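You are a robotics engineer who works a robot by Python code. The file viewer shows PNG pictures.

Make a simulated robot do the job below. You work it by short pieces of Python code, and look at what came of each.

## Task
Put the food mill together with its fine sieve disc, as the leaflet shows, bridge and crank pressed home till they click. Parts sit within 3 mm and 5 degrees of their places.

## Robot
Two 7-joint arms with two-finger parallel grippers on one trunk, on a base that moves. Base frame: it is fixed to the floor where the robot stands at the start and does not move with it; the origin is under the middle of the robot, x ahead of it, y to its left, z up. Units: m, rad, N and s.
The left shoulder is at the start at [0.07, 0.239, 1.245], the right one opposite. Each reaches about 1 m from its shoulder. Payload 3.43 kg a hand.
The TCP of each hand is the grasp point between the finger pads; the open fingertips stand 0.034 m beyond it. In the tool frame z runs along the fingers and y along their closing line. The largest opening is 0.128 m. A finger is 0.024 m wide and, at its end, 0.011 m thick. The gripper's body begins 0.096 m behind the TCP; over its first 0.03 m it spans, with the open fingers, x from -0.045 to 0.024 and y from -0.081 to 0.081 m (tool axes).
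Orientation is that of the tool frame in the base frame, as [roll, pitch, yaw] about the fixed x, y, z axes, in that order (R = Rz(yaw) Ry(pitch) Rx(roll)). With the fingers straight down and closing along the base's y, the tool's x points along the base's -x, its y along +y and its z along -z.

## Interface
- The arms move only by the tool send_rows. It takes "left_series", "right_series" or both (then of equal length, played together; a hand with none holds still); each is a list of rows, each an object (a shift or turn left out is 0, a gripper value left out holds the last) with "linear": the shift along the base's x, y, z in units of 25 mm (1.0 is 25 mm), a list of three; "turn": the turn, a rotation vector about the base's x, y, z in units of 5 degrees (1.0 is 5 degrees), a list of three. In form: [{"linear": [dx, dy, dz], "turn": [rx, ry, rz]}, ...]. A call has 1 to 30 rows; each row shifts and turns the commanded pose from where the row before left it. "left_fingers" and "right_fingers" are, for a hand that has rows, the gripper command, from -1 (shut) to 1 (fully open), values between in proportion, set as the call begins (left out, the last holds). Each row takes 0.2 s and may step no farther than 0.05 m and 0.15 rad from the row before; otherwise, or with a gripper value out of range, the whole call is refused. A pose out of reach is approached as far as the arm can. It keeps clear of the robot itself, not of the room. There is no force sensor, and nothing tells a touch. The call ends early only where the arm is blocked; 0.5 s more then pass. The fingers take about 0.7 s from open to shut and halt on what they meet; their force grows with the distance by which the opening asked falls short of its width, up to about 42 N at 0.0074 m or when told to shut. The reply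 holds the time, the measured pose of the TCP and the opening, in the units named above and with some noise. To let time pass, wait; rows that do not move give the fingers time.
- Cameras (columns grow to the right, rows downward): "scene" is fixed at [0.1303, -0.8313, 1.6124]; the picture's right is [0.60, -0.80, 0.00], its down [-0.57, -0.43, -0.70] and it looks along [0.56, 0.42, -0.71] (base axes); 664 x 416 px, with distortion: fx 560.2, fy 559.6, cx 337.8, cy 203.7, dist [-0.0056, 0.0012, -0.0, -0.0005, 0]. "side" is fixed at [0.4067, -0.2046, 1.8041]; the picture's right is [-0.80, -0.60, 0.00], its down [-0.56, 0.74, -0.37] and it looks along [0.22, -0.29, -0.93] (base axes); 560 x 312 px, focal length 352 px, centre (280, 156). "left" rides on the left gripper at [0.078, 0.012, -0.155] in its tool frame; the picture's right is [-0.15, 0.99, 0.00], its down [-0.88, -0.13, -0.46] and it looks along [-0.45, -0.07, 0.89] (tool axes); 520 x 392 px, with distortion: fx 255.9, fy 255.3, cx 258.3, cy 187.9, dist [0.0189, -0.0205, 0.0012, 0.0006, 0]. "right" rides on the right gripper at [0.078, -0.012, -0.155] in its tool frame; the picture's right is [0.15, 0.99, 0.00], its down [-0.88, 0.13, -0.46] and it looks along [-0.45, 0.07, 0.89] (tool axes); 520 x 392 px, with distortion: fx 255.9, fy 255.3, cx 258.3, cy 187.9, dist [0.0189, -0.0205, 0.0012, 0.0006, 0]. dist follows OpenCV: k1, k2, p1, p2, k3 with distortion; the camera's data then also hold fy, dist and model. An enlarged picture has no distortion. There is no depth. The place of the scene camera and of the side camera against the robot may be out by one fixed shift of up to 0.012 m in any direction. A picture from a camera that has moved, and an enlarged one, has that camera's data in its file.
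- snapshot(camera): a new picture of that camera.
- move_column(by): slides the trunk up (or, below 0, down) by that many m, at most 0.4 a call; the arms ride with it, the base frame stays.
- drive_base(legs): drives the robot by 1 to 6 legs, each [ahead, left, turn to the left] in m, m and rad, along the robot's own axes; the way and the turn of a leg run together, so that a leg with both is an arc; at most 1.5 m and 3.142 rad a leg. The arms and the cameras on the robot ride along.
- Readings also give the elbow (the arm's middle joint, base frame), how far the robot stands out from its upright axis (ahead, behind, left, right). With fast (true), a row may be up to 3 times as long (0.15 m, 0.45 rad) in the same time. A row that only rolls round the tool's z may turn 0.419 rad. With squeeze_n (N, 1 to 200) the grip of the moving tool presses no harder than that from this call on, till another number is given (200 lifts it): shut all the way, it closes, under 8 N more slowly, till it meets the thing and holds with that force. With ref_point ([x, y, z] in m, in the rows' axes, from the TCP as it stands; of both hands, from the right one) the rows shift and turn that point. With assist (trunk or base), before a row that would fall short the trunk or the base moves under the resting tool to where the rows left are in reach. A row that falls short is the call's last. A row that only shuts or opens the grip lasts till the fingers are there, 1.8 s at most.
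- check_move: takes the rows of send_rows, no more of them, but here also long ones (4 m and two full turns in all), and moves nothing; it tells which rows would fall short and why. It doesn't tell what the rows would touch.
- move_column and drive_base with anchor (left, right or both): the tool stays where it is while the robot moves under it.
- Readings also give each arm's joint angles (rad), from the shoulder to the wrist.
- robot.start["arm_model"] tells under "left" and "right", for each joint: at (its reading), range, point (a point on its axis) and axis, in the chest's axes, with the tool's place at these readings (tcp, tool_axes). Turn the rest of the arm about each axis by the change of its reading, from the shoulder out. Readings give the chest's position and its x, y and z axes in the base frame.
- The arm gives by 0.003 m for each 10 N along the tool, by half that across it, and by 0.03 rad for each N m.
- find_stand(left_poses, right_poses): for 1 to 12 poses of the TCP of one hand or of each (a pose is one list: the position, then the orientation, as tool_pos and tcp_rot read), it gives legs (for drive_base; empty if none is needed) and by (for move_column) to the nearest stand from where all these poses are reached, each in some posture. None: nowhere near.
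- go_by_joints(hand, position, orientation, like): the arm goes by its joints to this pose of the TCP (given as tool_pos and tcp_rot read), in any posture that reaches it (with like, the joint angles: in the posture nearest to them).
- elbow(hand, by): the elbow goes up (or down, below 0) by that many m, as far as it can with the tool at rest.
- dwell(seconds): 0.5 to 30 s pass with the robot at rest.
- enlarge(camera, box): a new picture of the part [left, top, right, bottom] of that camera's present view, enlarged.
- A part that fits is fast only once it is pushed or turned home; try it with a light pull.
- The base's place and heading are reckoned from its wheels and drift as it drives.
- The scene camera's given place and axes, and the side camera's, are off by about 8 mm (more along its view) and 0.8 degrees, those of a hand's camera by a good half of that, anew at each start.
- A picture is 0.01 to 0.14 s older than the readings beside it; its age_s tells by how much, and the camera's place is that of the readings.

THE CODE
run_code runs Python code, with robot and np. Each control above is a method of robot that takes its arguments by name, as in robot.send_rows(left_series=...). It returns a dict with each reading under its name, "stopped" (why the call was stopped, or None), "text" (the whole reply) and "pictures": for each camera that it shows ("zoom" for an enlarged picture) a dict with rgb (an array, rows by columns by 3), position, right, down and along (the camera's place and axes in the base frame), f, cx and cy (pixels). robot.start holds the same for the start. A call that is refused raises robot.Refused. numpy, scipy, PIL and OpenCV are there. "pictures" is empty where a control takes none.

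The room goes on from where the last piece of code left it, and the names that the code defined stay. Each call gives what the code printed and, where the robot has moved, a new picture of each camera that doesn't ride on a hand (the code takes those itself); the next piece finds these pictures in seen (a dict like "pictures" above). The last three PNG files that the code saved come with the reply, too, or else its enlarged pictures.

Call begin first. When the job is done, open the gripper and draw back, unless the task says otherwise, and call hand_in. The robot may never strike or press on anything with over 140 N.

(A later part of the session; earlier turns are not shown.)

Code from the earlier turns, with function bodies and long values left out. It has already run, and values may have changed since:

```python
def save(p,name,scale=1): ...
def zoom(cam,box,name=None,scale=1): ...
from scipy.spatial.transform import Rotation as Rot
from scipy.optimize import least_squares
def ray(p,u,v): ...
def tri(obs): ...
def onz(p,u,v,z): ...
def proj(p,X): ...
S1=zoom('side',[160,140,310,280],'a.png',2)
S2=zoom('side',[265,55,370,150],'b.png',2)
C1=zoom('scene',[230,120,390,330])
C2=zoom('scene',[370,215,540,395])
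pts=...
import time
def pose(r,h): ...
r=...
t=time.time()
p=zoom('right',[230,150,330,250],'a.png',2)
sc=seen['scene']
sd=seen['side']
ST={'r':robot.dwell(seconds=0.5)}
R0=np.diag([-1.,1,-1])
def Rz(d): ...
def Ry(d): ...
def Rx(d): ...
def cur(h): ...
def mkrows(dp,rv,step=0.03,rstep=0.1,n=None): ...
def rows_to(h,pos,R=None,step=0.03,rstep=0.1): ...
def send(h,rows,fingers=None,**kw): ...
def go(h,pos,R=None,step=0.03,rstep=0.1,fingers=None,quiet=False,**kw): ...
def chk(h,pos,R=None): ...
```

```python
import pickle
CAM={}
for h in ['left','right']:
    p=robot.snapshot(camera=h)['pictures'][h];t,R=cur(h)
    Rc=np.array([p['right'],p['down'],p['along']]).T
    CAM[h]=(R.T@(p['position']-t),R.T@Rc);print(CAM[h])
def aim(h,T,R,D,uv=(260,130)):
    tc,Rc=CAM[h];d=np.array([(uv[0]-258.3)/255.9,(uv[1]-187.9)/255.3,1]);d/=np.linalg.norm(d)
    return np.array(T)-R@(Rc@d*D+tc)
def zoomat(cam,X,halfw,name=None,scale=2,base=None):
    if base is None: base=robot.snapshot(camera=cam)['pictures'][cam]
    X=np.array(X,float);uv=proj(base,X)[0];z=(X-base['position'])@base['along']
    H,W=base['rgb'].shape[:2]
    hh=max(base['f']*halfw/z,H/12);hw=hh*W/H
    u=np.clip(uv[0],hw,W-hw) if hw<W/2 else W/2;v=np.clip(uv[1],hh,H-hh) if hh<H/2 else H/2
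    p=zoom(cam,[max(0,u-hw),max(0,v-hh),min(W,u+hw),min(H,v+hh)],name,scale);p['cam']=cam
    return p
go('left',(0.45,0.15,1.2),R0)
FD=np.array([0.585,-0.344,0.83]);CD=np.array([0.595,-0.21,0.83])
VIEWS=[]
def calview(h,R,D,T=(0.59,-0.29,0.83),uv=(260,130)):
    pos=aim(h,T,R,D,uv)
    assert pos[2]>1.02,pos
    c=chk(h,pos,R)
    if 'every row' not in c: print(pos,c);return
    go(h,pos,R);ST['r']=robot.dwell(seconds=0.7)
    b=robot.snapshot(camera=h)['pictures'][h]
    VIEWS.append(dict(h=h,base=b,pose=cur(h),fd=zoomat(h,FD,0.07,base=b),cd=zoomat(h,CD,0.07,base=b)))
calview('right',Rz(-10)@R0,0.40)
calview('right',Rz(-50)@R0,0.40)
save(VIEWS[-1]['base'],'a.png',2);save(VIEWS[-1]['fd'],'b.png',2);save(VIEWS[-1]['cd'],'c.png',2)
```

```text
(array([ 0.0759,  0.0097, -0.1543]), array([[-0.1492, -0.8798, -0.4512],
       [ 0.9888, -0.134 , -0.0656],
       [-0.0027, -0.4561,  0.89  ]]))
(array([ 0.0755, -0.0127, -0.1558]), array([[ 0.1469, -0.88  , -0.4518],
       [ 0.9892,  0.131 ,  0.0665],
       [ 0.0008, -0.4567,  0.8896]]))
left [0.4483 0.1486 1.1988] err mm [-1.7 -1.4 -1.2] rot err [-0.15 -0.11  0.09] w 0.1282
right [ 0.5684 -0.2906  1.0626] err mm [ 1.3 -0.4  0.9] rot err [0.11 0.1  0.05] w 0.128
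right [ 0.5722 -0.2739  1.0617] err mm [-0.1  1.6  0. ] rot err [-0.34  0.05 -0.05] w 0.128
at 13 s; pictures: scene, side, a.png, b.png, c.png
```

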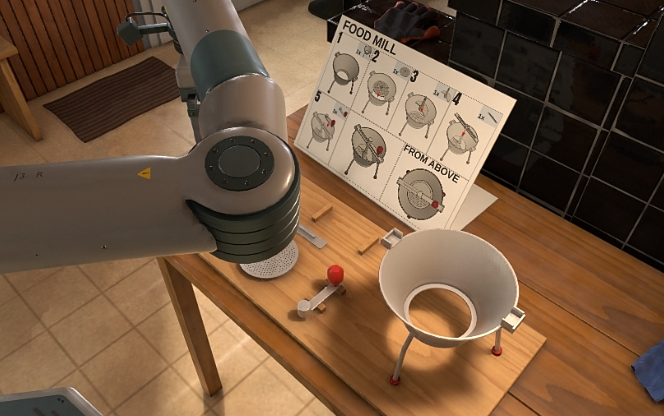

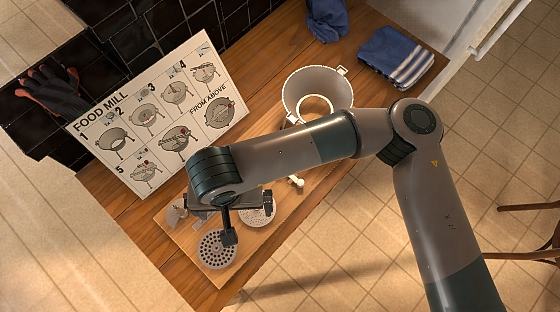

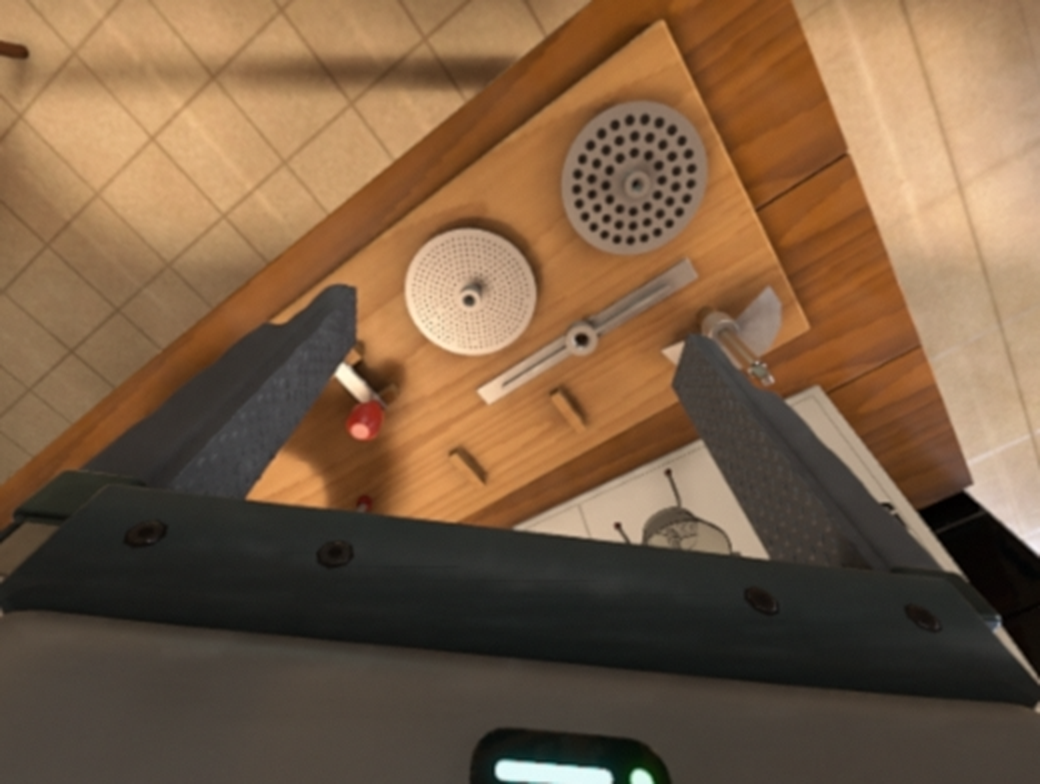

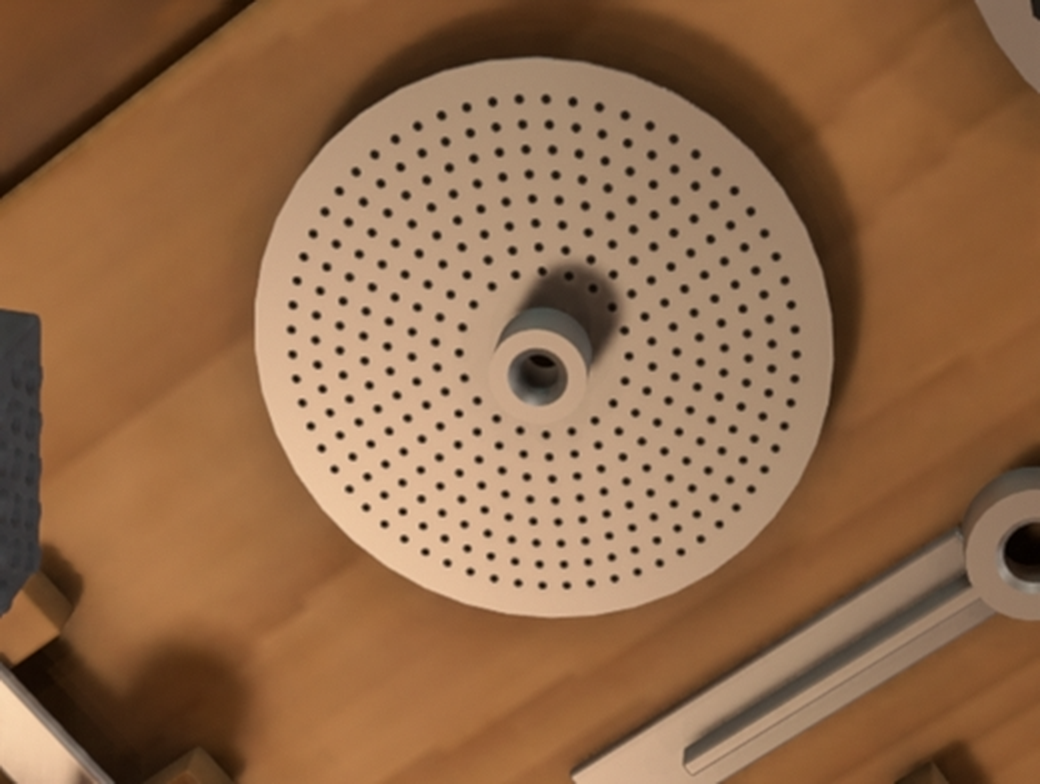

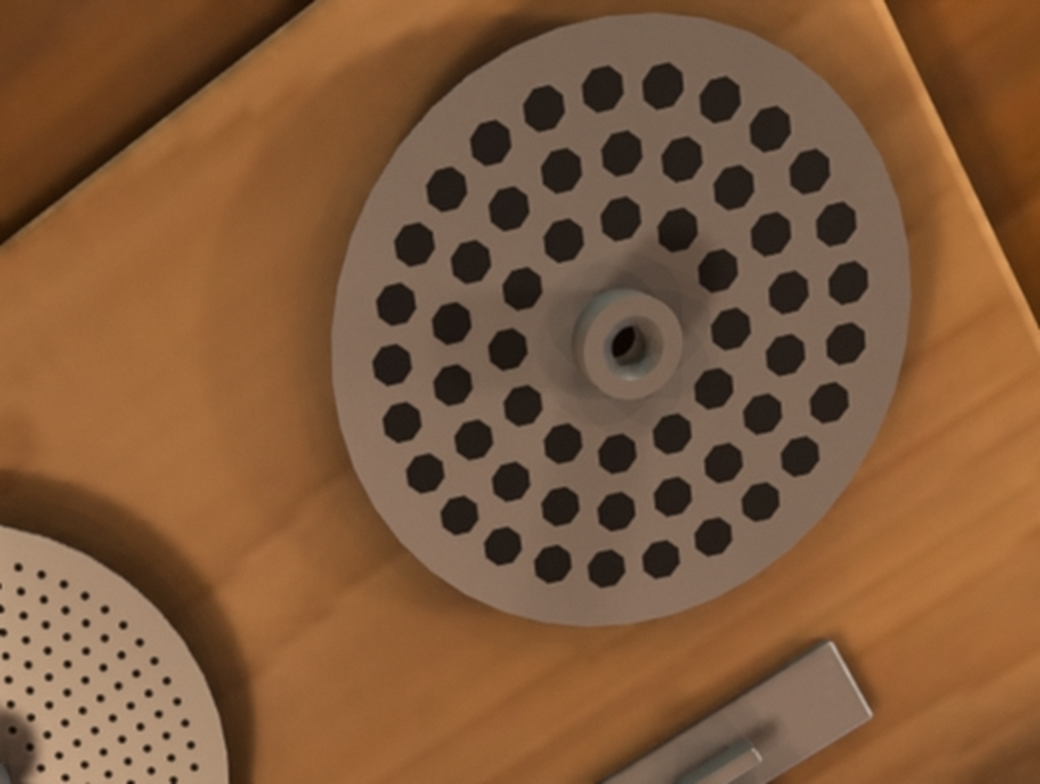

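```python
calview('right',Rz(-90)@R0,0.40,uv=(260,110))
calview('right',Rz(-90)@Ry(20)@R0,0.42,uv=(260,120))
calview('right',Rz(-135)@R0,0.40)
calview('right',Rz(-175)@R0,0.40)
calview('right',Rz(-135)@Rx(15)@R0,0.42)
calview('right',Rz(-90)@Rx(-20)@R0,0.42)
calview('right',Rz(-90)@R0,0.52)
calview('right',Rz(-45)@Ry(-15)@R0,0.46)
calview('right',Rz(-10)@Ry(20)@R0,0.40)
calview('right',Rz(-10)@Rx(20)@R0,0.42)
for v in VIEWS:
    p=v['base'];t,R=v['pose'];Rc=np.array([p['right'],p['down'],p['along']]).T
    print(R.T@(p['position']-t),np.degrees(Rot.from_matrix(CAM['right'][1].T@R.T@Rc).as_rotvec()))
def montage(ps,name,cols=4,scale=1):
    ims=[p['rgb'] if isinstance(p,dict) else p for p in ps];H=max(i.shape[0] for i in ims);W=max(i.shape[1] for i in ims)
    rows=(len(ims)+cols-1)//cols;M=np.zeros((rows*H,cols*W,3),np.uint8)
    for k,i in enumerate(ims): M[k//cols*H:k//cols*H+i.shape[0],k%cols*W:k%cols*W+i.shape[1]]=i
    save({'rgb':M},name,scale)
montage([v['fd'] for v in VIEWS],'a.png',4,0.6);montage([v['cd'] for v in VIEWS],'b.png',4,0.6)
```

```text
right [ 0.5891 -0.2964  1.0688] err mm [-0.9 -0.6  0.9] rot err [-0.06  0.03  0.13] w 0.128
right [ 0.5885 -0.3647  1.0737] err mm [1.3 0.7 0.2] rot err [ 0.05 -0.03 -0.17] w 0.128
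right [ 0.6007 -0.2715  1.062 ] err mm [-2.2 -0.4  0.3] rot err [-0.11 -0.35 -0.02] w 0.128
right [ 0.6131 -0.2843  1.0608] err mm [ 1.1 -0.5 -0.9] rot err [0.1  0.53 0.1 ] w 0.128
right [ 0.5605 -0.2213  1.0707] err mm [ 0.5 -0.1 -0.5] rot err [ 0.45 -0.11 -0.08] w 0.128
right [ 0.6701 -0.2631  1.0694] err mm [-1.  -0.5  1.8] rot err [ 0.4  -0.31  0.35] w 0.128
right [ 0.5816 -0.237   1.177 ] err mm [ 0.9  1.1 -0.9] rot err [-0.29  0.09 -0.28] w 0.128
right [ 0.5061 -0.2163  1.101 ] err mm [-0.7  0.   0.7] rot err [ 0.14  0.09 -0.  ] w 0.128
right [ 0.6441 -0.3054  1.0554] err mm [-2.4 -1.2  0. ] rot err [ 0.1   0.39 -0.02] w 0.128
right [ 0.5492 -0.3732  1.0642] err mm [1.9 1.3 0. ] rot err [ 0.02 -0.06 -0.18] w 0.128
[ 0.0784 -0.0112 -0.1558] [ 0.0972  0.0518 -0.093 ]
[ 0.0777 -0.0137 -0.1546] [ 0.1026 -0.0279 -0.02  ]
[ 0.0789 -0.0125 -0.1547] [0.0856 0.0318 0.1311]
[ 0.0754 -0.0126 -0.1551] [-0.001   0.1645 -0.0106]
[ 0.0785 -0.0109 -0.1543] [ 0.0272 -0.115  -0.0468]
[ 0.077  -0.0112 -0.1564] [0.0982 0.1226 0.04  ]
[ 0.0766 -0.0129 -0.1568] [0.133  0.2675 0.0345]
[ 0.0774 -0.0112 -0.1549] [0.056  0.0377 0.0278]
[ 0.0776 -0.0115 -0.1553] [ 0.147  -0.0835  0.0007]
[ 0.0766 -0.0117 -0.1548] [ 0.1134 -0.0064  0.0697]
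[ 0.0763 -0.0103 -0.1551] [ 0.0903 -0.0276  0.0435]
[ 0.076  -0.0108 -0.1549] [ 0.2135 -0.0019  0.09  ]
at 41 s; pictures: scene, side, a.png, b.png
```

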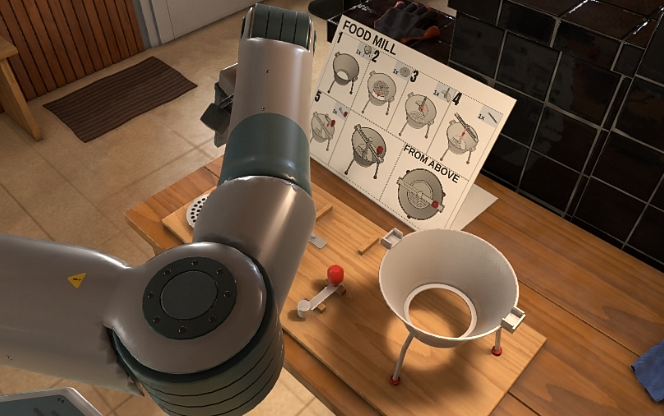

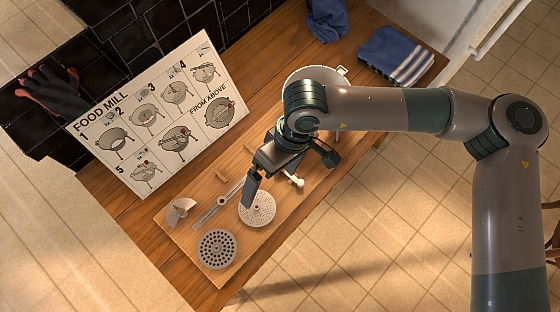

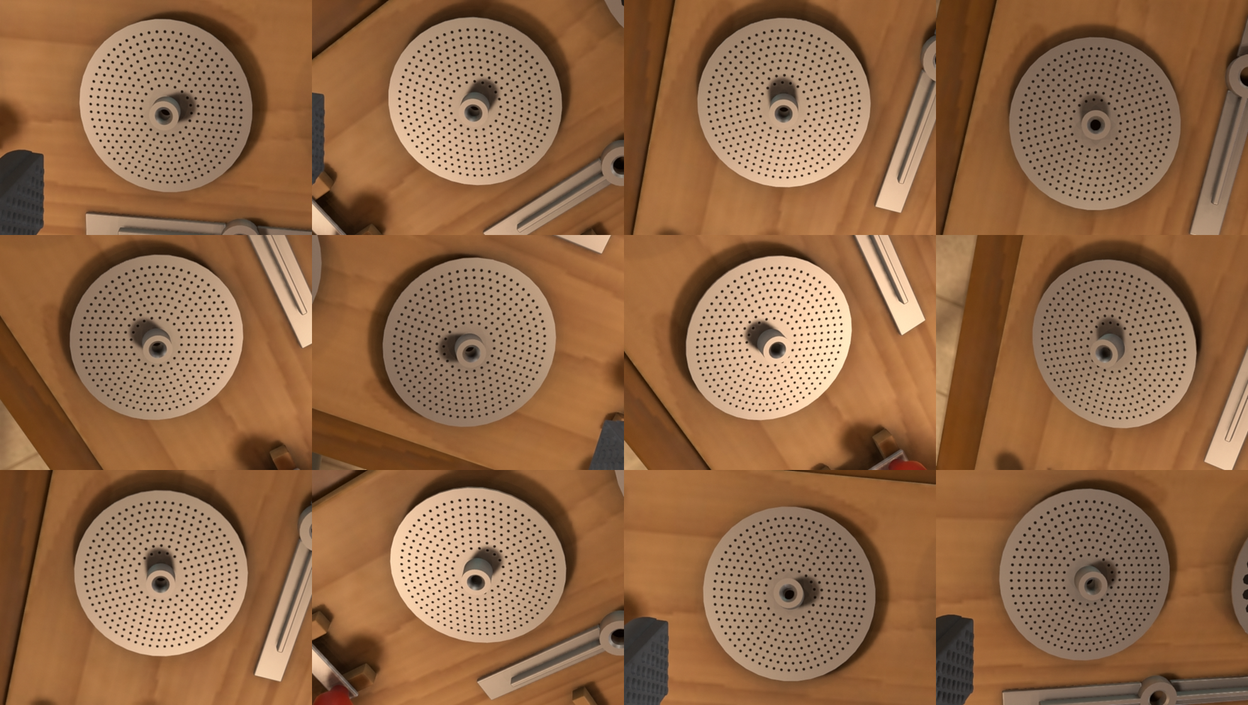

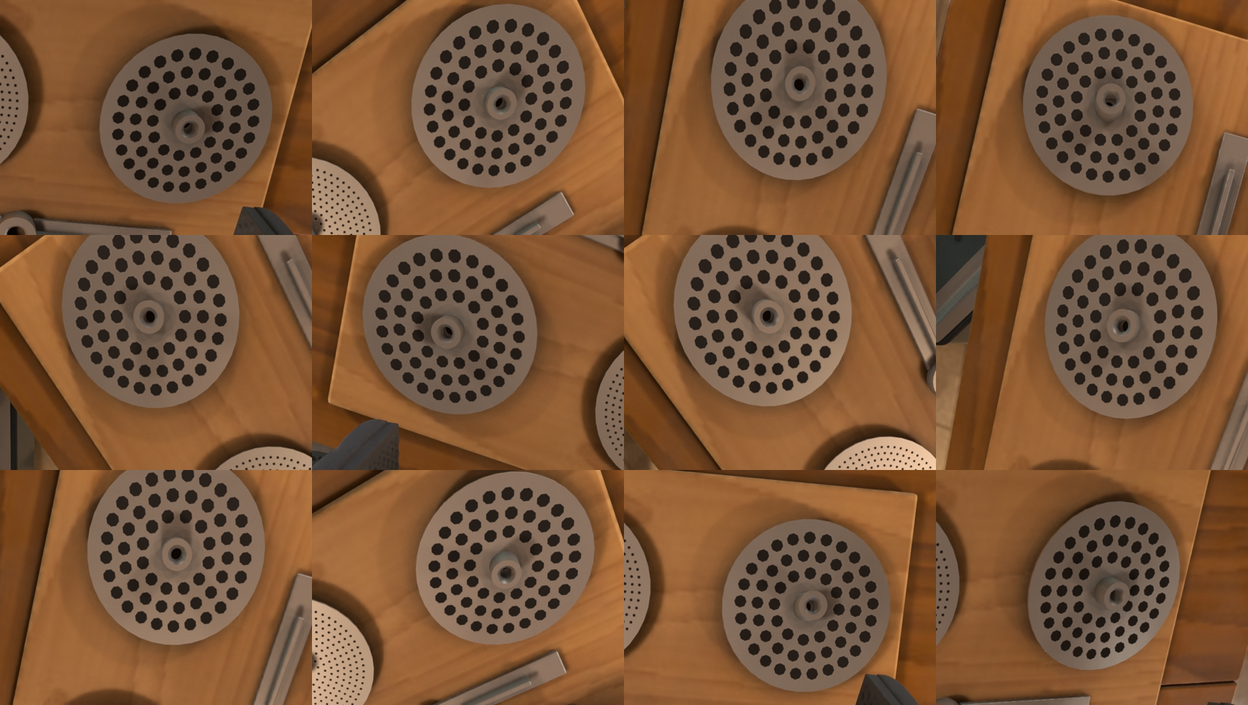

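```python
from scipy import ndimage as ndi
from scipy.spatial import cKDTree
def blobs(p,kind,C):
    g=p['rgb'].astype(float).mean(2)
    mmpx=np.linalg.norm(C-p['position'])/p['f']*1000
    k=int((12 if kind=='cd' else 4)/mmpx)|1
    bg=ndi.grey_closing(ndi.gaussian_filter(g,0.7),size=(k,k))
    d=1-ndi.gaussian_filter(g,0.5)/bg
    lab,n=ndi.label(d>(0.4 if kind=='cd' else 0.3));out=[]
    for i,s in enumerate(ndi.find_objects(lab)):
        m=lab[s]==i+1;a=m.sum()*mmpx**2
        if s[0].start==0 or s[1].start==0 or s[0].stop==g.shape[0] or s[1].stop==g.shape[1]:continue
        lo,hi=(18,60) if kind=='cd' else (0.7,5)
        if not lo<a<hi: continue
        if max(m.shape)/min(m.shape)>1.7: continue
        w=m*(1 if kind=='cd' else d[s]-0.25);yy,xx=np.mgrid[s]
        u,v=(xx*w).sum()/w.sum(),(yy*w).sum()/w.sum()
        X=onz(p,u,v,C[2])
        if np.linalg.norm(X[:2]-C[:2])<0.062: out.append((u,v))
    return np.array(out)
def onzs(p,uv,z): return np.array([onz(p,u,v,z) for u,v in uv])
for v in VIEWS:
    for k,C in (('fd',FD),('cd',CD)):
        v[k+'_b']=blobs(v[k],k,C)
    print(len(v['fd_b']),len(v['cd_b']),onzs(v['fd'],v['fd_b'],0.83).mean(0),onzs(v['cd'],v['cd_b'],0.83).mean(0))
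```

```text
328 57 [ 0.5809 -0.3383  0.83  ] [ 0.5976 -0.1931  0.83  ]
329 56 [ 0.5815 -0.3361  0.83  ] [ 0.598 -0.192  0.83 ]
329 35 [ 0.5854 -0.3364  0.83  ] [ 0.6048 -0.2068  0.83  ]
329 56 [ 0.5863 -0.3468  0.83  ] [ 0.603  -0.2019  0.83  ]
330 52 [ 0.5882 -0.337   0.83  ] [ 0.6035 -0.195   0.83  ]
331 57 [ 0.5893 -0.3419  0.83  ] [ 0.606  -0.1973  0.83  ]
328 50 [ 0.5846 -0.3335  0.83  ] [ 0.5995 -0.1919  0.83  ]
331 51 [ 0.5956 -0.3366  0.83  ] [ 0.6096 -0.1949  0.83  ]
331 51 [ 0.5862 -0.3357  0.83  ] [ 0.602  -0.1929  0.83  ]
328 53 [ 0.5777 -0.332   0.83  ] [ 0.5947 -0.1894  0.83  ]
328 56 [ 0.5887 -0.3395  0.83  ] [ 0.6056 -0.1949  0.83  ]
330 56 [ 0.5796 -0.3462  0.83  ] [ 0.5969 -0.2014  0.83  ]
at 41 s; pictures: none, as the robot has not moved
```

```python
def icp(P,Q,t0):
    T=cKDTree(Q[:,:2]);A=np.hstack([P[:,:2],np.ones((len(P),1))]);cur_=P[:,:2]+t0
    for it in range(10):
        d,j=T.query(cur_);ok=d<max(np.median(d)*2.5,0.0004)
        M=np.linalg.lstsq(A[ok],Q[j[ok],:2],rcond=None)[0];cur_=A@M
    d,j=T.query(cur_);return j,d
ref=VIEWS[5];Z=0.815
Qf=onzs(ref['fd'],ref['fd_b'],Z);Qc=onzs(ref['cd'],ref['cd_b'],Z)
def match(v):
    Pf=onzs(v['fd'],v['fd_b'],Z);t0=(Qf.mean(0)-Pf.mean(0))[:2]
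    best=None
    for a in np.arange(-3,3.1,1):
        P2=(Pf-Pf.mean(0))@Rz(a).T+Pf.mean(0)
        j,d=icp(P2,Qf,t0)
        if best is None or np.mean(d)<np.mean(best[1]):best=(j,d)
    j,d=best;v['fd_m']=(j,d<0.0005)
    Pc=onzs(v['cd'],v['cd_b'],Z);best=None
    for dx in (-.003,0,.003):
      for dy in (-.003,0,.003):
        j2,d2=icp(Pc,Qc,t0+[dx,dy])
        if best is None or np.mean(d2)<np.mean(best[1]):best=(j2,d2)
    j2,d2=best;v['cd_m']=(j2,d2<0.0006)
    print(np.median(d),(d<0.0005).sum(),np.median(d2),(d2<0.0006).sum())
for v in VIEWS: match(v)
NOM={'left':(np.array([0.078,0.012,-0.155]),None),'right':(np.array([0.078,-0.012,-0.155]),None)}
def camR(p):
    R=np.array([p['right'],p['down'],p['along']]).T;U,_,Vt=np.linalg.svd(R);return U@Vt
def withpose(p,t,R):
    q=dict(p);q['position']=t;q['right'],q['down'],q['along']=R.T;return q
def obs_of(v):
    o=[]
    for k,off,sub in (('fd',0,4),('cd',len(Qf),1)):
        j,ok=v[k+'_m'];ok=ok&(j%sub==0)
        o.append((v[k],j[ok]+off,v[k+'_b'][ok]))
    return o
def ba(views,mode,free=False,verbose=True):
    P0=np.vstack([Qf,Qc]);ids=np.unique(np.concatenate([o[1] for v in views for o in obs_of(v)]));idx=np.zeros(len(P0),int);idx[ids]=np.arange(len(ids))
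    OB=[obs_of(v) for v in views];nv=len(views)
    def campose(v,x,e):
        if mode=='cam': t,R=v['base']['position'],camR(v['base'])
        else:
            tt,Rt=v['pose'];t=tt+Rt@NOM[v['h']][0];R=Rt@CAM[v['h']][1]
        c=x[:6] if v['h']=='right' else x[6:12]
        return t+R@c[:3]+e[:3],Rot.from_rotvec(e[3:]).as_matrix()@R@Rot.from_rotvec(c[3:]).as_matrix()
    def res(x):
        E=x[12:12+6*nv].reshape(-1,6);P=x[12+6*nv:].reshape(-1,3);r=[x[:12]/0.02]
        for v,ob,e in zip(views,OB,E):
            t,R=campose(v,x,e)
            for p,j,uv in ob: r.append((proj(withpose(p,t,R),P[idx[j]])-uv).ravel()/0.3)
        r.append((E/np.array([.001]*3+[.002]*3)).ravel()*(1 if free else 1000))
        return np.concatenate(r)
    x0=np.concatenate([np.zeros(12+6*nv),P0[ids].ravel()])
    s=least_squares(res,x0,loss='soft_l1',x_scale='jac',max_nfev=25)
    x=s.x;print(mode,'rms px',np.sqrt(np.mean(s.fun[12:-6*nv]**2))*0.3,'R',x[:3]*1000,np.degrees(x[3:6]),'L',x[6:9]*1000,np.degrees(x[9:12]))
    E=x[12:12+6*nv].reshape(-1,6);P=x[12+6*nv:].reshape(-1,3)
    if free and verbose: print(np.round(np.hstack([E[:,:3]*1000,np.degrees(E[:,3:])]),2))
    print('fd',P[ids<len(Qf)].mean(0),'cd',P[ids>=len(Qf)].mean(0))
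    return x,ids,P,E
t=time.time()
for m in ('cam','tcp'): out=ba(VIEWS,m,True);print(time.time()-t)
```

```text
2.424551046249527e-05 328 3.4397955072919015e-05 55
2.2442160579522477e-05 328 3.059010209790629e-05 55
2.250593350442569e-05 328 2.9411198894272586e-05 34
2.2843735695917745e-05 328 3.419347981226487e-05 55
2.2513280627036135e-05 328 2.619480646082641e-05 51
2.482534153247273e-16 331 1.7772239894833365e-16 57
2.265058319486376e-05 326 2.908367180332624e-05 50
2.3458371593544653e-05 328 4.37372658241104e-05 50
2.6763225608971424e-05 328 3.285057426731637e-05 50
2.5038629414013815e-05 325 4.7886649408051337e-05 52
2.518939291672915e-05 328 3.920274720535712e-05 55
2.599258168395883e-05 328 4.120078767059735e-05 55
cam rms px 0.049494114836742785 R [-1.9686 -1.4649  3.1705] [ 0.237  -0.0005 -0.1348] L [ 0. -0. -0.] [0. 0. 0.]
[[ 0.22 -0.16 -0.52  0.04  0.03 -0.02]
 [ 1.36  0.6   0.92  0.01 -0.02 -0.04]
 [ 0.71 -1.36  0.08  0.02 -0.01  0.04]
 [ 0.08  1.28  0.08 -0.02  0.03 -0.04]
 [-0.34 -0.8   0.27 -0.03 -0.07  0.06]
 [-0.3   0.43 -0.59  0.06 -0.02 -0.01]
 [-0.18  0.08 -0.33 -0.04  0.04 -0.08]
 [ 0.04  0.95  0.15  0.02  0.08 -0.04]
 [ 0.01 -0.95 -0.14 -0.03 -0.02 -0.06]
 [-0.55  0.51  0.19  0.    0.    0.1 ]
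 [ 0.39  0.08  0.25 -0.02 -0.01  0.04]
 [-0.7  -0.44 -0.45 -0.02 -0.01  0.05]]
fd [ 0.5851 -0.3415  0.8058] cd [ 0.6013 -0.1893  0.801 ]
30.376376628875732
tcp rms px 0.050186927772693506 R [-0.6674  0.9831  2.5195] [ 0.2251 -0.0435  0.0318] L [ 0. -0. -0.] [-0. -0.  0.]
[[-0.31 -1.23  0.36 -0.07  0.11  0.09]
 [-0.32 -1.74  0.57 -0.07  0.1  -0.04]
 [-0.   -0.47 -0.21  0.04 -0.03 -0.06]
 [-0.63  0.55 -0.06 -0.07 -0.08 -0.01]
 [ 0.71 -0.82 -0.24 -0.   -0.07  0.05]
 [ 0.04 -0.38  0.96 -0.08 -0.17  0.01]
 [-0.16 -0.52  0.74 -0.21 -0.17  0.04]
 [-1.55 -0.19  0.45  0.02  0.05 -0.07]
 [-0.09 -1.63 -1.08  0.01  0.05 -0.1 ]
 [ 1.39 -2.4  -0.4  -0.04  0.07  0.02]
 [-0.02 -0.46  0.58 -0.11  0.03 -0.  ]
 [ 0.98  0.5  -0.27 -0.09  0.1   0.04]]
fd [ 0.5855 -0.3427  0.8101] cd [ 0.6029 -0.1926  0.8099]
51.24728488922119
at 41 s; pictures: none, as the robot has not moved
```

```python
def skew(v): return np.array([[0,-v[2],v[1]],[v[2],0,-v[0]],[-v[1],v[0],0]])
def expR(v): return Rot.from_rotvec(v).as_matrix()
def logR(R): return Rot.from_matrix(R).as_rotvec()
def pin(p,t,R,P):
    c=(P-t)@R;return np.stack([p['f']*c[:,0]/c[:,2]+p['cx'],p['f']*c[:,1]/c[:,2]+p['cy']],1),c
def sfm(views,P0=None):
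    # free cameras, weak priors fix the gauge
    P=np.vstack([Qf,Qc]) if P0 is None else P0.copy();OB=[obs_of(v) for v in views];nv=len(views)
    T=[(v['base']['position'].copy(),camR(v['base'])) for v in views];T0=[(a.copy(),b.copy()) for a,b in T]
    n=6*nv+3*len(P)
    for it in range(12):
        H=np.eye(n)*1e-3;g=np.zeros(n);rs=[]
        for k,ob in enumerate(OB):
            t,R=T[k]
            for p,j,uv in ob:
                u,c=pin(p,t,R,P[j]);r=uv-u
                for a in range(len(j)):
                    Jc=p['f']/c[a,2]*np.array([[1,0,-c[a,0]/c[a,2]],[0,1,-c[a,1]/c[a,2]]])
                    J=np.hstack([-Jc@R.T,Jc@skew(c[a]),Jc@R.T]);w=1/0.1**2/(1+(r[a]@r[a]/0.3**2 if it>3 else 0))
                    ii=np.r_[6*k:6*k+6,6*nv+3*j[a]:6*nv+3*j[a]+3];H[np.ix_(ii,ii)]+=w*J.T@J;g[ii]+=w*J.T@r[a]
                rs.append(r)
            H[6*k:6*k+3,6*k:6*k+3]+=np.eye(3)/0.01**2;g[6*k:6*k+3]+=(T0[k][0]-t)/0.01**2
        d=np.linalg.solve(H,g)
        T=[(t+d[6*k:6*k+3],R@expR(d[6*k+3:6*k+6])) for k,(t,R) in enumerate(T)];P=P+d[6*nv:].reshape(-1,3)
    print('median px',np.median(np.abs(np.vstack(rs))),np.abs(d).max())
    ids=np.unique(np.concatenate([o[1] for ob in OB for o in ob]))
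    return T,P,ids
def handeye(views,T,mode,verbose=True):
    def pred(v,x):
        if mode=='cam': t,R=v['base']['position'],camR(v['base'])
        else:
            tt,Rt=v['pose'];t=tt+Rt@NOM[v['h']][0];R=Rt@CAM[v['h']][1]
        c=x[:6] if v['h']=='right' else x[6:12]
        return t+R@c[:3],R@expR(c[3:])
    C=np.array([0.59,-0.28,0.82])
    def res(x):
        r=[]
        for v,(t,R) in zip(views,T):
            a,B=pred(v,x);G=expR(x[15:18])
            r+= [(C+x[12:15]+(1+x[18])*G@(t-C)-a)/0.001,logR(G@R@B.T)/0.002]
        return np.concatenate(r+[x[:12]/0.02])
    s=least_squares(res,np.zeros(19),x_scale=0.001);x=s.x
    E=s.fun[:-12].reshape(-1,6)*np.array([1,1,1]+[np.degrees(0.002)]*3)
    sd=np.sqrt(np.diag(np.linalg.inv(s.jac.T@s.jac)))
    print(mode,'R',x[:3]*1000,np.degrees(x[3:6]),'L',x[6:9]*1000,np.degrees(x[9:12]),'sd',sd[:3]*1000,'\nrms',np.sqrt((E**2).mean(0)))
    if verbose:print(np.round(E,2))
    return x,(lambda P:C+x[12:15]+(1+x[18])*(P-C)@expR(x[15:18]).T)
T,P,ids=sfm(VIEWS)
for m in ('cam','tcp'):
    x,f=handeye(VIEWS,T,m);PP=f(P)
    for I in (ids[ids<len(Qf)],ids[ids>=len(Qf)]):
        Q=PP[I];c=np.linalg.lstsq(np.c_[Q[:,:2]-Q[:,:2].mean(0),np.ones(len(Q))],Q[:,2],rcond=None)[0];print(Q.mean(0),c,Q[:,2].std())
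```

```text
median px 0.027683599872119657 5.372067864604388e-10
cam R [-1.8738 -1.2807  3.3883] [ 0.2415 -0.0035 -0.1327] L [-0.  0.  0.] [-0. -0. -0.] sd [0.425  1.0611 3.6179] 
rms [0.6374 0.8529 0.4423 0.0367 0.0526 0.0548]
[[ 0.2  -0.44 -0.49  0.05  0.05 -0.02]
 [ 1.45  0.61  0.97 -0.    0.01 -0.04]
 [ 0.88 -1.51  0.15  0.05  0.02  0.04]
 [ 0.08  1.56  0.19 -0.04  0.04 -0.04]
 [-0.62 -0.72  0.33 -0.03 -0.12  0.06]
 [-0.25  0.47 -0.56  0.06 -0.04 -0.01]
 [ 0.05  0.23 -0.42 -0.06  0.06 -0.09]
 [-0.07  1.06  0.15  0.    0.08 -0.04]
 [-0.14 -1.   -0.19 -0.02 -0.03 -0.06]
 [-0.71  0.4   0.1  -0.   -0.01  0.1 ]
 [ 0.12 -0.06  0.34 -0.02 -0.03  0.04]
 [-0.99 -0.6  -0.58 -0.01 -0.03  0.05]]
[ 0.5848 -0.3417  0.8042] [0.0037 0.0058 0.8042] 0.0009401125689435655
[ 0.6019 -0.1902  0.8043] [0.0008 0.0007 0.8043] 0.0017507520883148259
tcp R [-1.4474  0.8486  0.7441] [ 0.3583  0.0095 -0.024 ] L [0. 0. 0.] [ 0.  0. -0.] sd [0.4249 1.0691 3.6187] 
rms [0.5881 0.5229 0.4562 0.0632 0.0669 0.0472]
[[-0.84 -0.17 -0.04  0.04  0.02  0.09]
 [-0.38 -0.58  0.3  -0.04  0.05 -0.04]
 [ 0.17 -0.09 -0.4   0.06 -0.02 -0.06]
 [-0.86  0.26 -0.44 -0.1  -0.12 -0.  ]
 [ 1.21 -0.45 -0.55  0.05  0.07  0.05]
 [ 0.01 -0.26  0.55  0.03 -0.05  0.01]
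 [-0.67  0.6   0.92 -0.16 -0.08  0.01]
 [-0.11  0.93  0.03  0.02  0.08 -0.03]
 [ 0.26 -0.75  0.31  0.03  0.09 -0.1 ]
 [ 0.26 -0.5   0.03  0.01  0.    0.03]
 [ 0.59  0.64 -0.01 -0.03 -0.07  0.  ]
 [ 0.35  0.36 -0.7   0.02  0.05 -0.  ]]
[ 0.585  -0.3419  0.8058] [0.0039 0.0066 0.8058] 0.0009472365866814142
[ 0.6025 -0.1898  0.806 ] [0.001  0.0014 0.806 ] 0.0017571007195155272
at 41 s; pictures: none, as the robot has not moved
```

```python
FD=np.array([0.585,-0.342,0.806]);CD=np.array([0.602,-0.19,0.806])
def calview(h,R,D,T=(0.593,-0.266,0.806),uv=(260,130)):
    pos=aim(h,T,R,D,uv)
    if pos[2]<0.98: print('low',pos);return
    c=chk(h,pos,R)
    if 'every row' not in c: print(pos,c);return
    go(h,pos,R);ST['r']=robot.dwell(seconds=0.7)
    b=robot.snapshot(camera=h)['pictures'][h]
    v=dict(h=h,base=b,pose=cur(h),fd=zoomat(h,FD,0.07,base=b),cd=zoomat(h,CD,0.07,base=b))
    for k,C in (('fd',FD),('cd',CD)): v[k+'_b']=blobs(v[k],k,C)
    match(v);VIEWS.append(v)
Z=0.806;Qf=onzs(ref['fd'],ref['fd_b'],Z);Qc=onzs(ref['cd'],ref['cd_b'],Z)
calview('right',Rz(-10)@Rx(35)@R0,0.45)
calview('right',Rz(-10)@Ry(-30)@R0,0.47)
calview('right',Rz(-10)@R0,0.36)
calview('right',Rz(-10)@R0,0.56)
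calview('right',Rz(-10)@Rx(-30)@R0,0.45)
calview('right',Rz(-90)@R0,0.36,uv=(260,150))
calview('right',Rz(-90)@Ry(40)@R0,0.42)
calview('right',Rz(-90)@Rx(35)@R0,0.45)
calview('right',Rz(-90)@Ry(-25)@R0,0.48)
calview('right',Rz(-90)@Rx(-35)@R0,0.45)
go('right',(0.5,-0.55,1.15),Rz(-50)@R0)
```

```text
right [ 0.5308 -0.4232  1.0309] err mm [ 0.8  0.1 -0.9] rot err [-0.02  0.    0.23] w 0.128
2.5259215281545384e-05 325 4.084782495466175e-05 53
[ 0.4105 -0.2411  1.0455] right hand would fall short: row 6, 7, 8 (row 6: joint 4 at its end (1 is at the shoulder); short by 0.022 m and 0.087 rad; the last pose is in reach with the trunk moved by -0.25 m; with assist the robot looks for a place from which the rows are in reach)
right [ 0.5799 -0.2653  0.9988] err mm [-0.2  1.  -0.1] rot err [-0.1  -0.39 -0.06] w 0.128
2.862492691159738e-05 326 3.73135145357401e-05 55
right [ 0.5303 -0.2647  1.1926] err mm [-0.   1.4 -0. ] rot err [-0.06  0.19 -0.  ] w 0.128
2.5407025326879417e-05 328 3.865349447150657e-05 55
right [ 0.5826 -0.1273  1.0502] err mm [ 0.5  0.1 -1.5] rot err [ 0.18  0.03 -0.29] w 0.128
2.676807762977429e-05 324 3.669371270191238e-05 55
right [ 0.5873 -0.2293  0.9926] err mm [ 0.7 -1.8  1.4] rot err [-0.34  0.26 -0.22] w 0.128
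2.6386733093108172e-05 326 3.5399208451955144e-05 52
right [ 0.588  -0.4079  1.0141] err mm [ 0.1 -1.5 -1.8] rot err [ 0.51 -0.46 -0.09] w 0.128
2.1083216313373153e-05 328 3.5105989337574514e-05 55
[ 0.4272 -0.2312  1.0318] right hand would fall short: row 6, 7, 8 (row 6: joint 4 at its end (1 is at the shoulder); short by 0.008 m and 0.035 rad; the last pose is in reach with the trunk moved by -0.25 m; with assist the robot looks for a place from which the rows are in reach)
right [ 0.5831 -0.0941  1.0699] err mm [-2.3  3.1  1.5] rot err [-0.21  0.08 -0.43] w 0.128
2.9673799902720625e-05 319 4.106482171180221e-05 55
[ 0.7485 -0.2312  1.0391] right hand would fall short: row 7, 8 (row 7: joint 3, 6 at its end (1 is at the shoulder); short by 0.009 m and 0.035 rad; no clear posture reaches the last pose from here; it does with the base 0.2 m ahead and 0.0 to the left; it does with the tool turned by [0.0, -0.524, 0.0] rad about the base axes; with assist the robot looks for a place from which the rows are in reach)
right [ 0.4997 -0.5525  1.1503] err mm [-0.3 -2.5  0.3] rot err [ 0.01 -0.11  0.06] w 0.128
at 67 s; pictures: scene, side, 149_zoom.png, 155_zoom.png, 156_zoom.png
```

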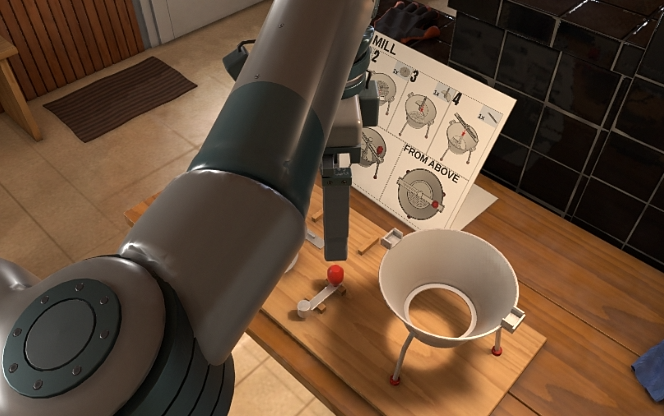

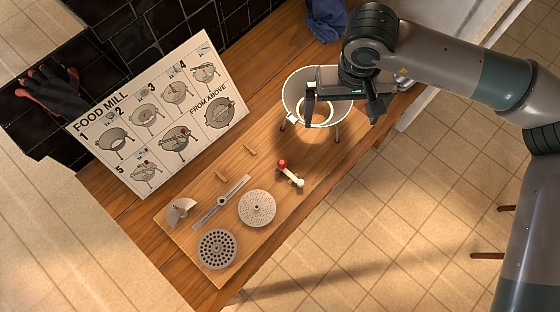

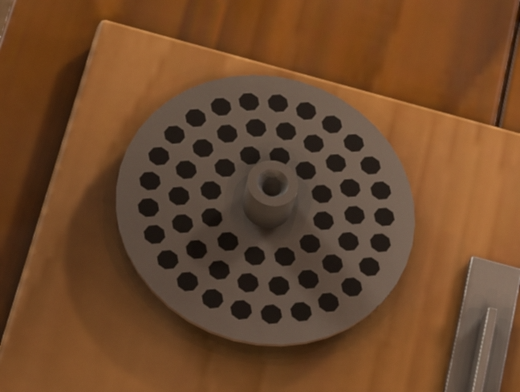

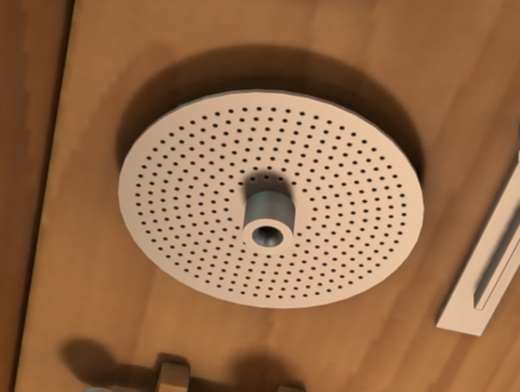

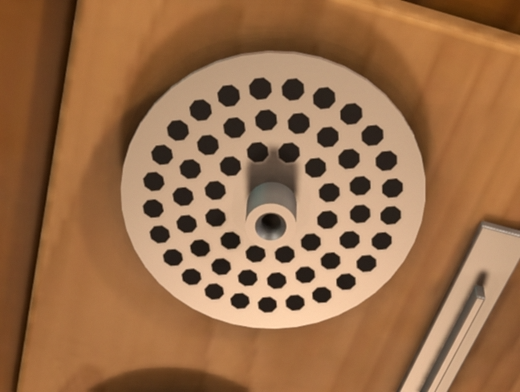

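```python
go('right',(0.45,-0.68,1.17),Rz(-70)@R0)
calview('left',Rz(0)@R0,0.42)
calview('left',Rz(-40)@R0,0.40)
calview('left',Rz(-80)@R0,0.42)
calview('left',Rz(-60)@Ry(-25)@R0,0.48)
calview('left',Rz(-30)@Ry(-35)@R0,0.50)
calview('left',Rz(-30)@Rx(-30)@R0,0.46)
calview('left',Rz(0)@Rx(-25)@R0,0.46)
calview('left',Rz(30)@R0,0.42)
calview('left',Rz(0)@R0,0.55)
calview('left',Rz(-30)@Rx(20)@R0,0.45)
go('left',(0.45,0.15,1.2),R0)
T,P,ids=sfm(VIEWS)
HE={}
for m in ('cam','tcp'):
    x,f=handeye(VIEWS,T,m);PP=f(P);HE[m]=(x,PP)
    for I in (ids[ids<len(Qf)],ids[ids>=len(Qf)]):
        Q=PP[I];print(Q.mean(0),np.percentile(Q[:,2],[5,50,95]))
montage([v['fd'] for v in VIEWS[-6:]],'a.png',3,0.6)
```

```text
right [ 0.4511 -0.68    1.1689] err mm [ 1.1  0.  -1.1] rot err [0.07 0.31 0.24] w 0.128
left [ 0.5648 -0.2636  1.0567] err mm [-0.6  0.3 -1.9] rot err [0.21 0.23 0.09] w 0.1282
1.9452394401481644e-05 328 3.1167037714387035e-05 55
left [ 0.5772 -0.2489  1.0409] err mm [0.6 1.3 1.7] rot err [-0.34 -0.09 -0.31] w 0.1282
2.2673431055180693e-05 328 3.27776829995218e-05 52
[ 0.5903 -0.2384  1.0586] left hand would fall short: row 7, 8 (row 7: joint 7 at its end (1 is at the shoulder); short by 0.002 m and 0.087 rad; another posture of the arm reaches the last pose; with assist the robot looks for a place from which the rows are in reach)
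left [ 0.5115 -0.1172  1.069 ] err mm [ 0.1 -0.1 -0.7] rot err [-0.07  0.05 -0.29] w 0.1282
3.1965891766810715e-05 321 3.8558122460565945e-05 55
left [ 0.3956 -0.1494  1.0508] err mm [-2.  -1.2  1.6] rot err [ 0.14 -0.29 -0.04] w 0.1282
3.4454606977323816e-05 299 4.360784276836153e-05 53
left [ 0.6358 -0.12    1.0555] err mm [ 1.  -1.3 -1.2] rot err [0.14 0.12 0.11] w 0.1282
2.514474946222128e-05 321 3.972522627179874e-05 55
left [ 0.5548 -0.1403  1.068 ] err mm [-0.7 -0.3 -0.7] rot err [-0.24  0.17 -0.09] w 0.1282
2.2305547246309297e-05 324 3.236652700564323e-05 55
left [ 0.5689 -0.2792  1.059 ] err mm [ 0.9 -1.2  0.4] rot err [ 0.41  0.04 -0.06] w 0.1282
2.0760414979428476e-05 328 3.148520185019719e-05 55
left [ 0.5317 -0.2614  1.1832] err mm [-1.6 -1.1 -1.3] rot err [-0.03 -0.17 -0.32] w 0.1282
2.2083547478646075e-05 328 2.8454857601629132e-05 55
[ 0.5159 -0.3295  1.0717] left hand would fall short: row 2, 3, 4, 5, 6, 7, 8 (row 2: joint 2 at its end (1 is at the shoulder); short by 0.01 m and 0.052 rad; no clear posture reaches the last pose from here; it does with the base 0.0 m ahead and -0.1 to the left; it does with the tool turned by [-0.489, -0.122, -0.122] rad about the base axes; with assist the robot looks for a place from which the rows are in reach)
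left [0.4485 0.1504 1.2027] err mm [-1.5  0.4  2.7] rot err [-0.15  0.17 -0.09] w 0.1282
median px 0.030347933403831462 4.504258982667514e-10
cam R [-1.621  -0.8735  1.7974] [ 0.248   0.0138 -0.0747] L [3.2022 2.5832 1.8389] [-0.309   0.4302  0.0527] sd [0.3034 0.5694 1.7861] 
rms [0.7831 0.7776 0.6826 0.0609 0.0687 0.0535]
[[ 0.43 -0.67 -0.68  0.05 -0.01 -0.04]
 [ 1.6   0.37  0.81  0.   -0.01 -0.06]
 [ 1.   -1.74  0.06  0.07  0.03  0.03]
 [ 0.04  1.53  0.13 -0.02  0.02 -0.05]
 [-0.55 -0.76  0.27  0.03 -0.12  0.05]
 [-0.12  0.52 -0.6   0.14 -0.06 -0.02]
 [ 0.2   0.1  -0.47 -0.    0.05 -0.11]
 [-0.18  0.68  0.36  0.06  0.07 -0.04]
 [-0.16 -1.15  0.02 -0.   -0.04 -0.08]
 [-0.55  0.06  0.1   0.01 -0.05  0.07]
 [ 0.3  -0.35  0.24 -0.01 -0.07  0.04]
 [-0.98 -0.74 -0.93  0.   -0.12  0.02]
 [ 0.2   0.56 -0.23 -0.03 -0.09 -0.01]
 [-0.03 -0.79  1.43  0.    0.08  0.06]
 [ 1.2  -0.35  1.02  0.07  0.14  0.02]
 [-0.29  0.55 -0.96  0.03  0.02 -0.09]
 [ 1.45  0.76  0.06 -0.02  0.07  0.03]
 [-0.54  0.61  1.08 -0.14 -0.13 -0.05]
 [-0.47  0.4  -1.42 -0.08  0.06 -0.04]
 [ 0.58  0.08  0.64  0.05  0.07 -0.02]
 [ 0.78 -1.21 -0.4  -0.09  0.08  0.  ]
 [-0.98 -1.01  0.52 -0.1  -0.02  0.04]
 [-0.63  0.15  0.    0.04 -0.05  0.05]
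 [-0.72  0.9   0.63 -0.06 -0.01 -0.  ]
 [-1.6   0.04 -0.19 -0.02 -0.03 -0.08]
 [-0.84  1.06 -0.89 -0.02  0.02  0.1 ]
 [ 0.88  0.38 -0.61  0.08  0.03 -0.03]]
[ 0.5852 -0.3416  0.8044] [0.8044 0.8044 0.8044]
[ 0.6026 -0.1896  0.8045] [0.8044 0.8044 0.8045]
tcp R [-1.7296  0.6361 -0.9681] [ 0.34    0.0611 -0.0589] L [ 2.6846  4.5558 -0.7772] [-0.2914  0.3515 -0.1135] sd [0.3033 0.5717 1.7844] 
rms [0.7342 0.7028 0.5782 0.0814 0.0824 0.0596]
[[-0.86  0.28 -0.12  0.02 -0.01  0.08]
 [-0.33 -0.35  0.21 -0.04  0.04 -0.04]
 [ 0.23 -0.23 -0.41  0.08 -0.02 -0.06]
 [-0.73 -0.19 -0.46 -0.09 -0.11  0.01]
 [ 0.91 -0.52 -0.57  0.09  0.05  0.06]
 [-0.48 -0.22  0.59  0.07 -0.09  0.01]
 [-1.36  0.66  1.03 -0.1  -0.13  0.01]
 [ 0.18  1.02  0.06  0.03  0.06 -0.02]
 [ 0.04 -0.54  1.    0.05  0.08 -0.1 ]
 [-0.25 -0.14  0.25  0.03 -0.04  0.01]
 [ 1.12  1.19 -0.15 -0.07 -0.07  0.02]
 [ 0.24  0.22 -0.72  0.01  0.02 -0.  ]
 [-0.29  0.11 -1.29  0.02 -0.06 -0.11]
 [-0.06  0.35  0.13 -0.02  0.1  -0.03]
 [ 2.09 -1.86  0.27  0.19  0.26 -0.07]
 [-0.97  0.65 -0.75 -0.1  -0.1   0.03]
 [-0.44 -0.09  0.    0.03 -0.06  0.17]
 [-0.29  1.07  1.09 -0.24 -0.01  0.05]
 [ 1.27  0.25 -0.64 -0.1   0.03 -0.01]
 [ 0.04  0.76  1.    0.03 -0.04 -0.03]
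 [ 0.5  -0.34 -0.45 -0.05 -0.06  0.03]
 [-0.18 -1.22 -0.28 -0.04  0.02 -0.1 ]
 [ 0.54  0.28  0.16  0.03  0.09 -0.  ]
 [ 0.48  0.66 -0.16  0.03  0.05  0.02]
 [-0.29 -0.7   0.11  0.07 -0.04 -0.02]
 [-0.59 -1.03  0.03 -0.02  0.09 -0.01]
 [-0.52 -0.07  0.07 -0.04 -0.06  0.06]]
[ 0.5851 -0.3419  0.8043] [0.8043 0.8043 0.8044]
[ 0.6025 -0.1888  0.8045] [0.8044 0.8044 0.8044]
at 97 s; pictures: scene, side, a.png
```

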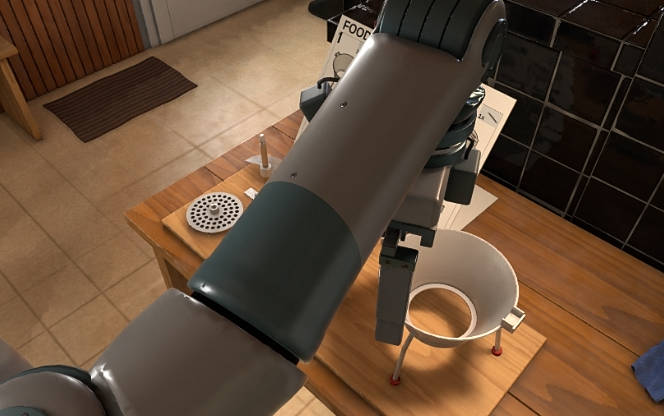

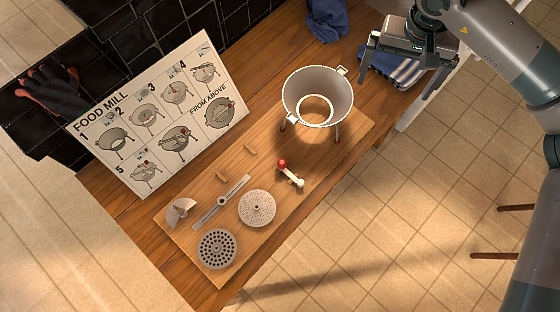

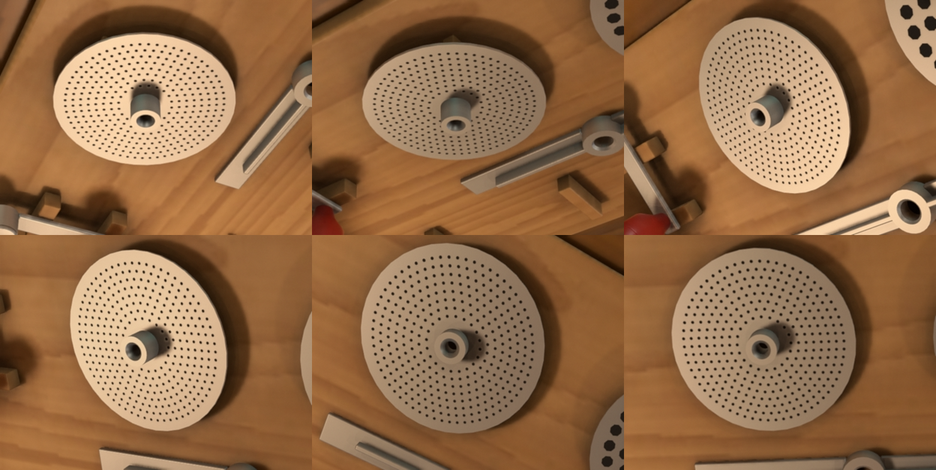

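```python
ZERO={'linear':[0,0,0],'turn':[0,0,0]}
for h in ('left','right'):
    Rs=Rot.from_matrix([v['pose'][1].T@camR(v['base']) for v in VIEWS if v['h']==h]).mean().as_matrix()
    ts=np.mean([v['pose'][1].T@(v['base']['position']-v['pose'][0]) for v in VIEWS if v['h']==h],0)
    print(h,ts);CAM[h]=(ts,Rs)
def grip(h,w,n=5,**kw):
    f=-1 if w is None else float(np.clip(w/0.064-1,-1,1))
    r=send(h,[ZERO]*n,fingers=f,**kw);return r[h+'_grip_width']
FV=[]
for w in (0.128,0.08,0.03,0.0):
    ww=grip('right',w,6);print(ww)
    FV.append((ww,cur('right'),robot.snapshot(camera='right')['pictures']['right'],zoom('right',[160,100,360,250])))
montage([f[3] for f in FV],'a.png',2,1.4)
save(FV[-1][2],'b.png',2)
```

```text
left [ 0.0765  0.0112 -0.1549]
right [ 0.077  -0.0118 -0.1551]
0.128
0.08
0.0297
0.0001
at 104 s; pictures: scene, side, a.png, b.png
```

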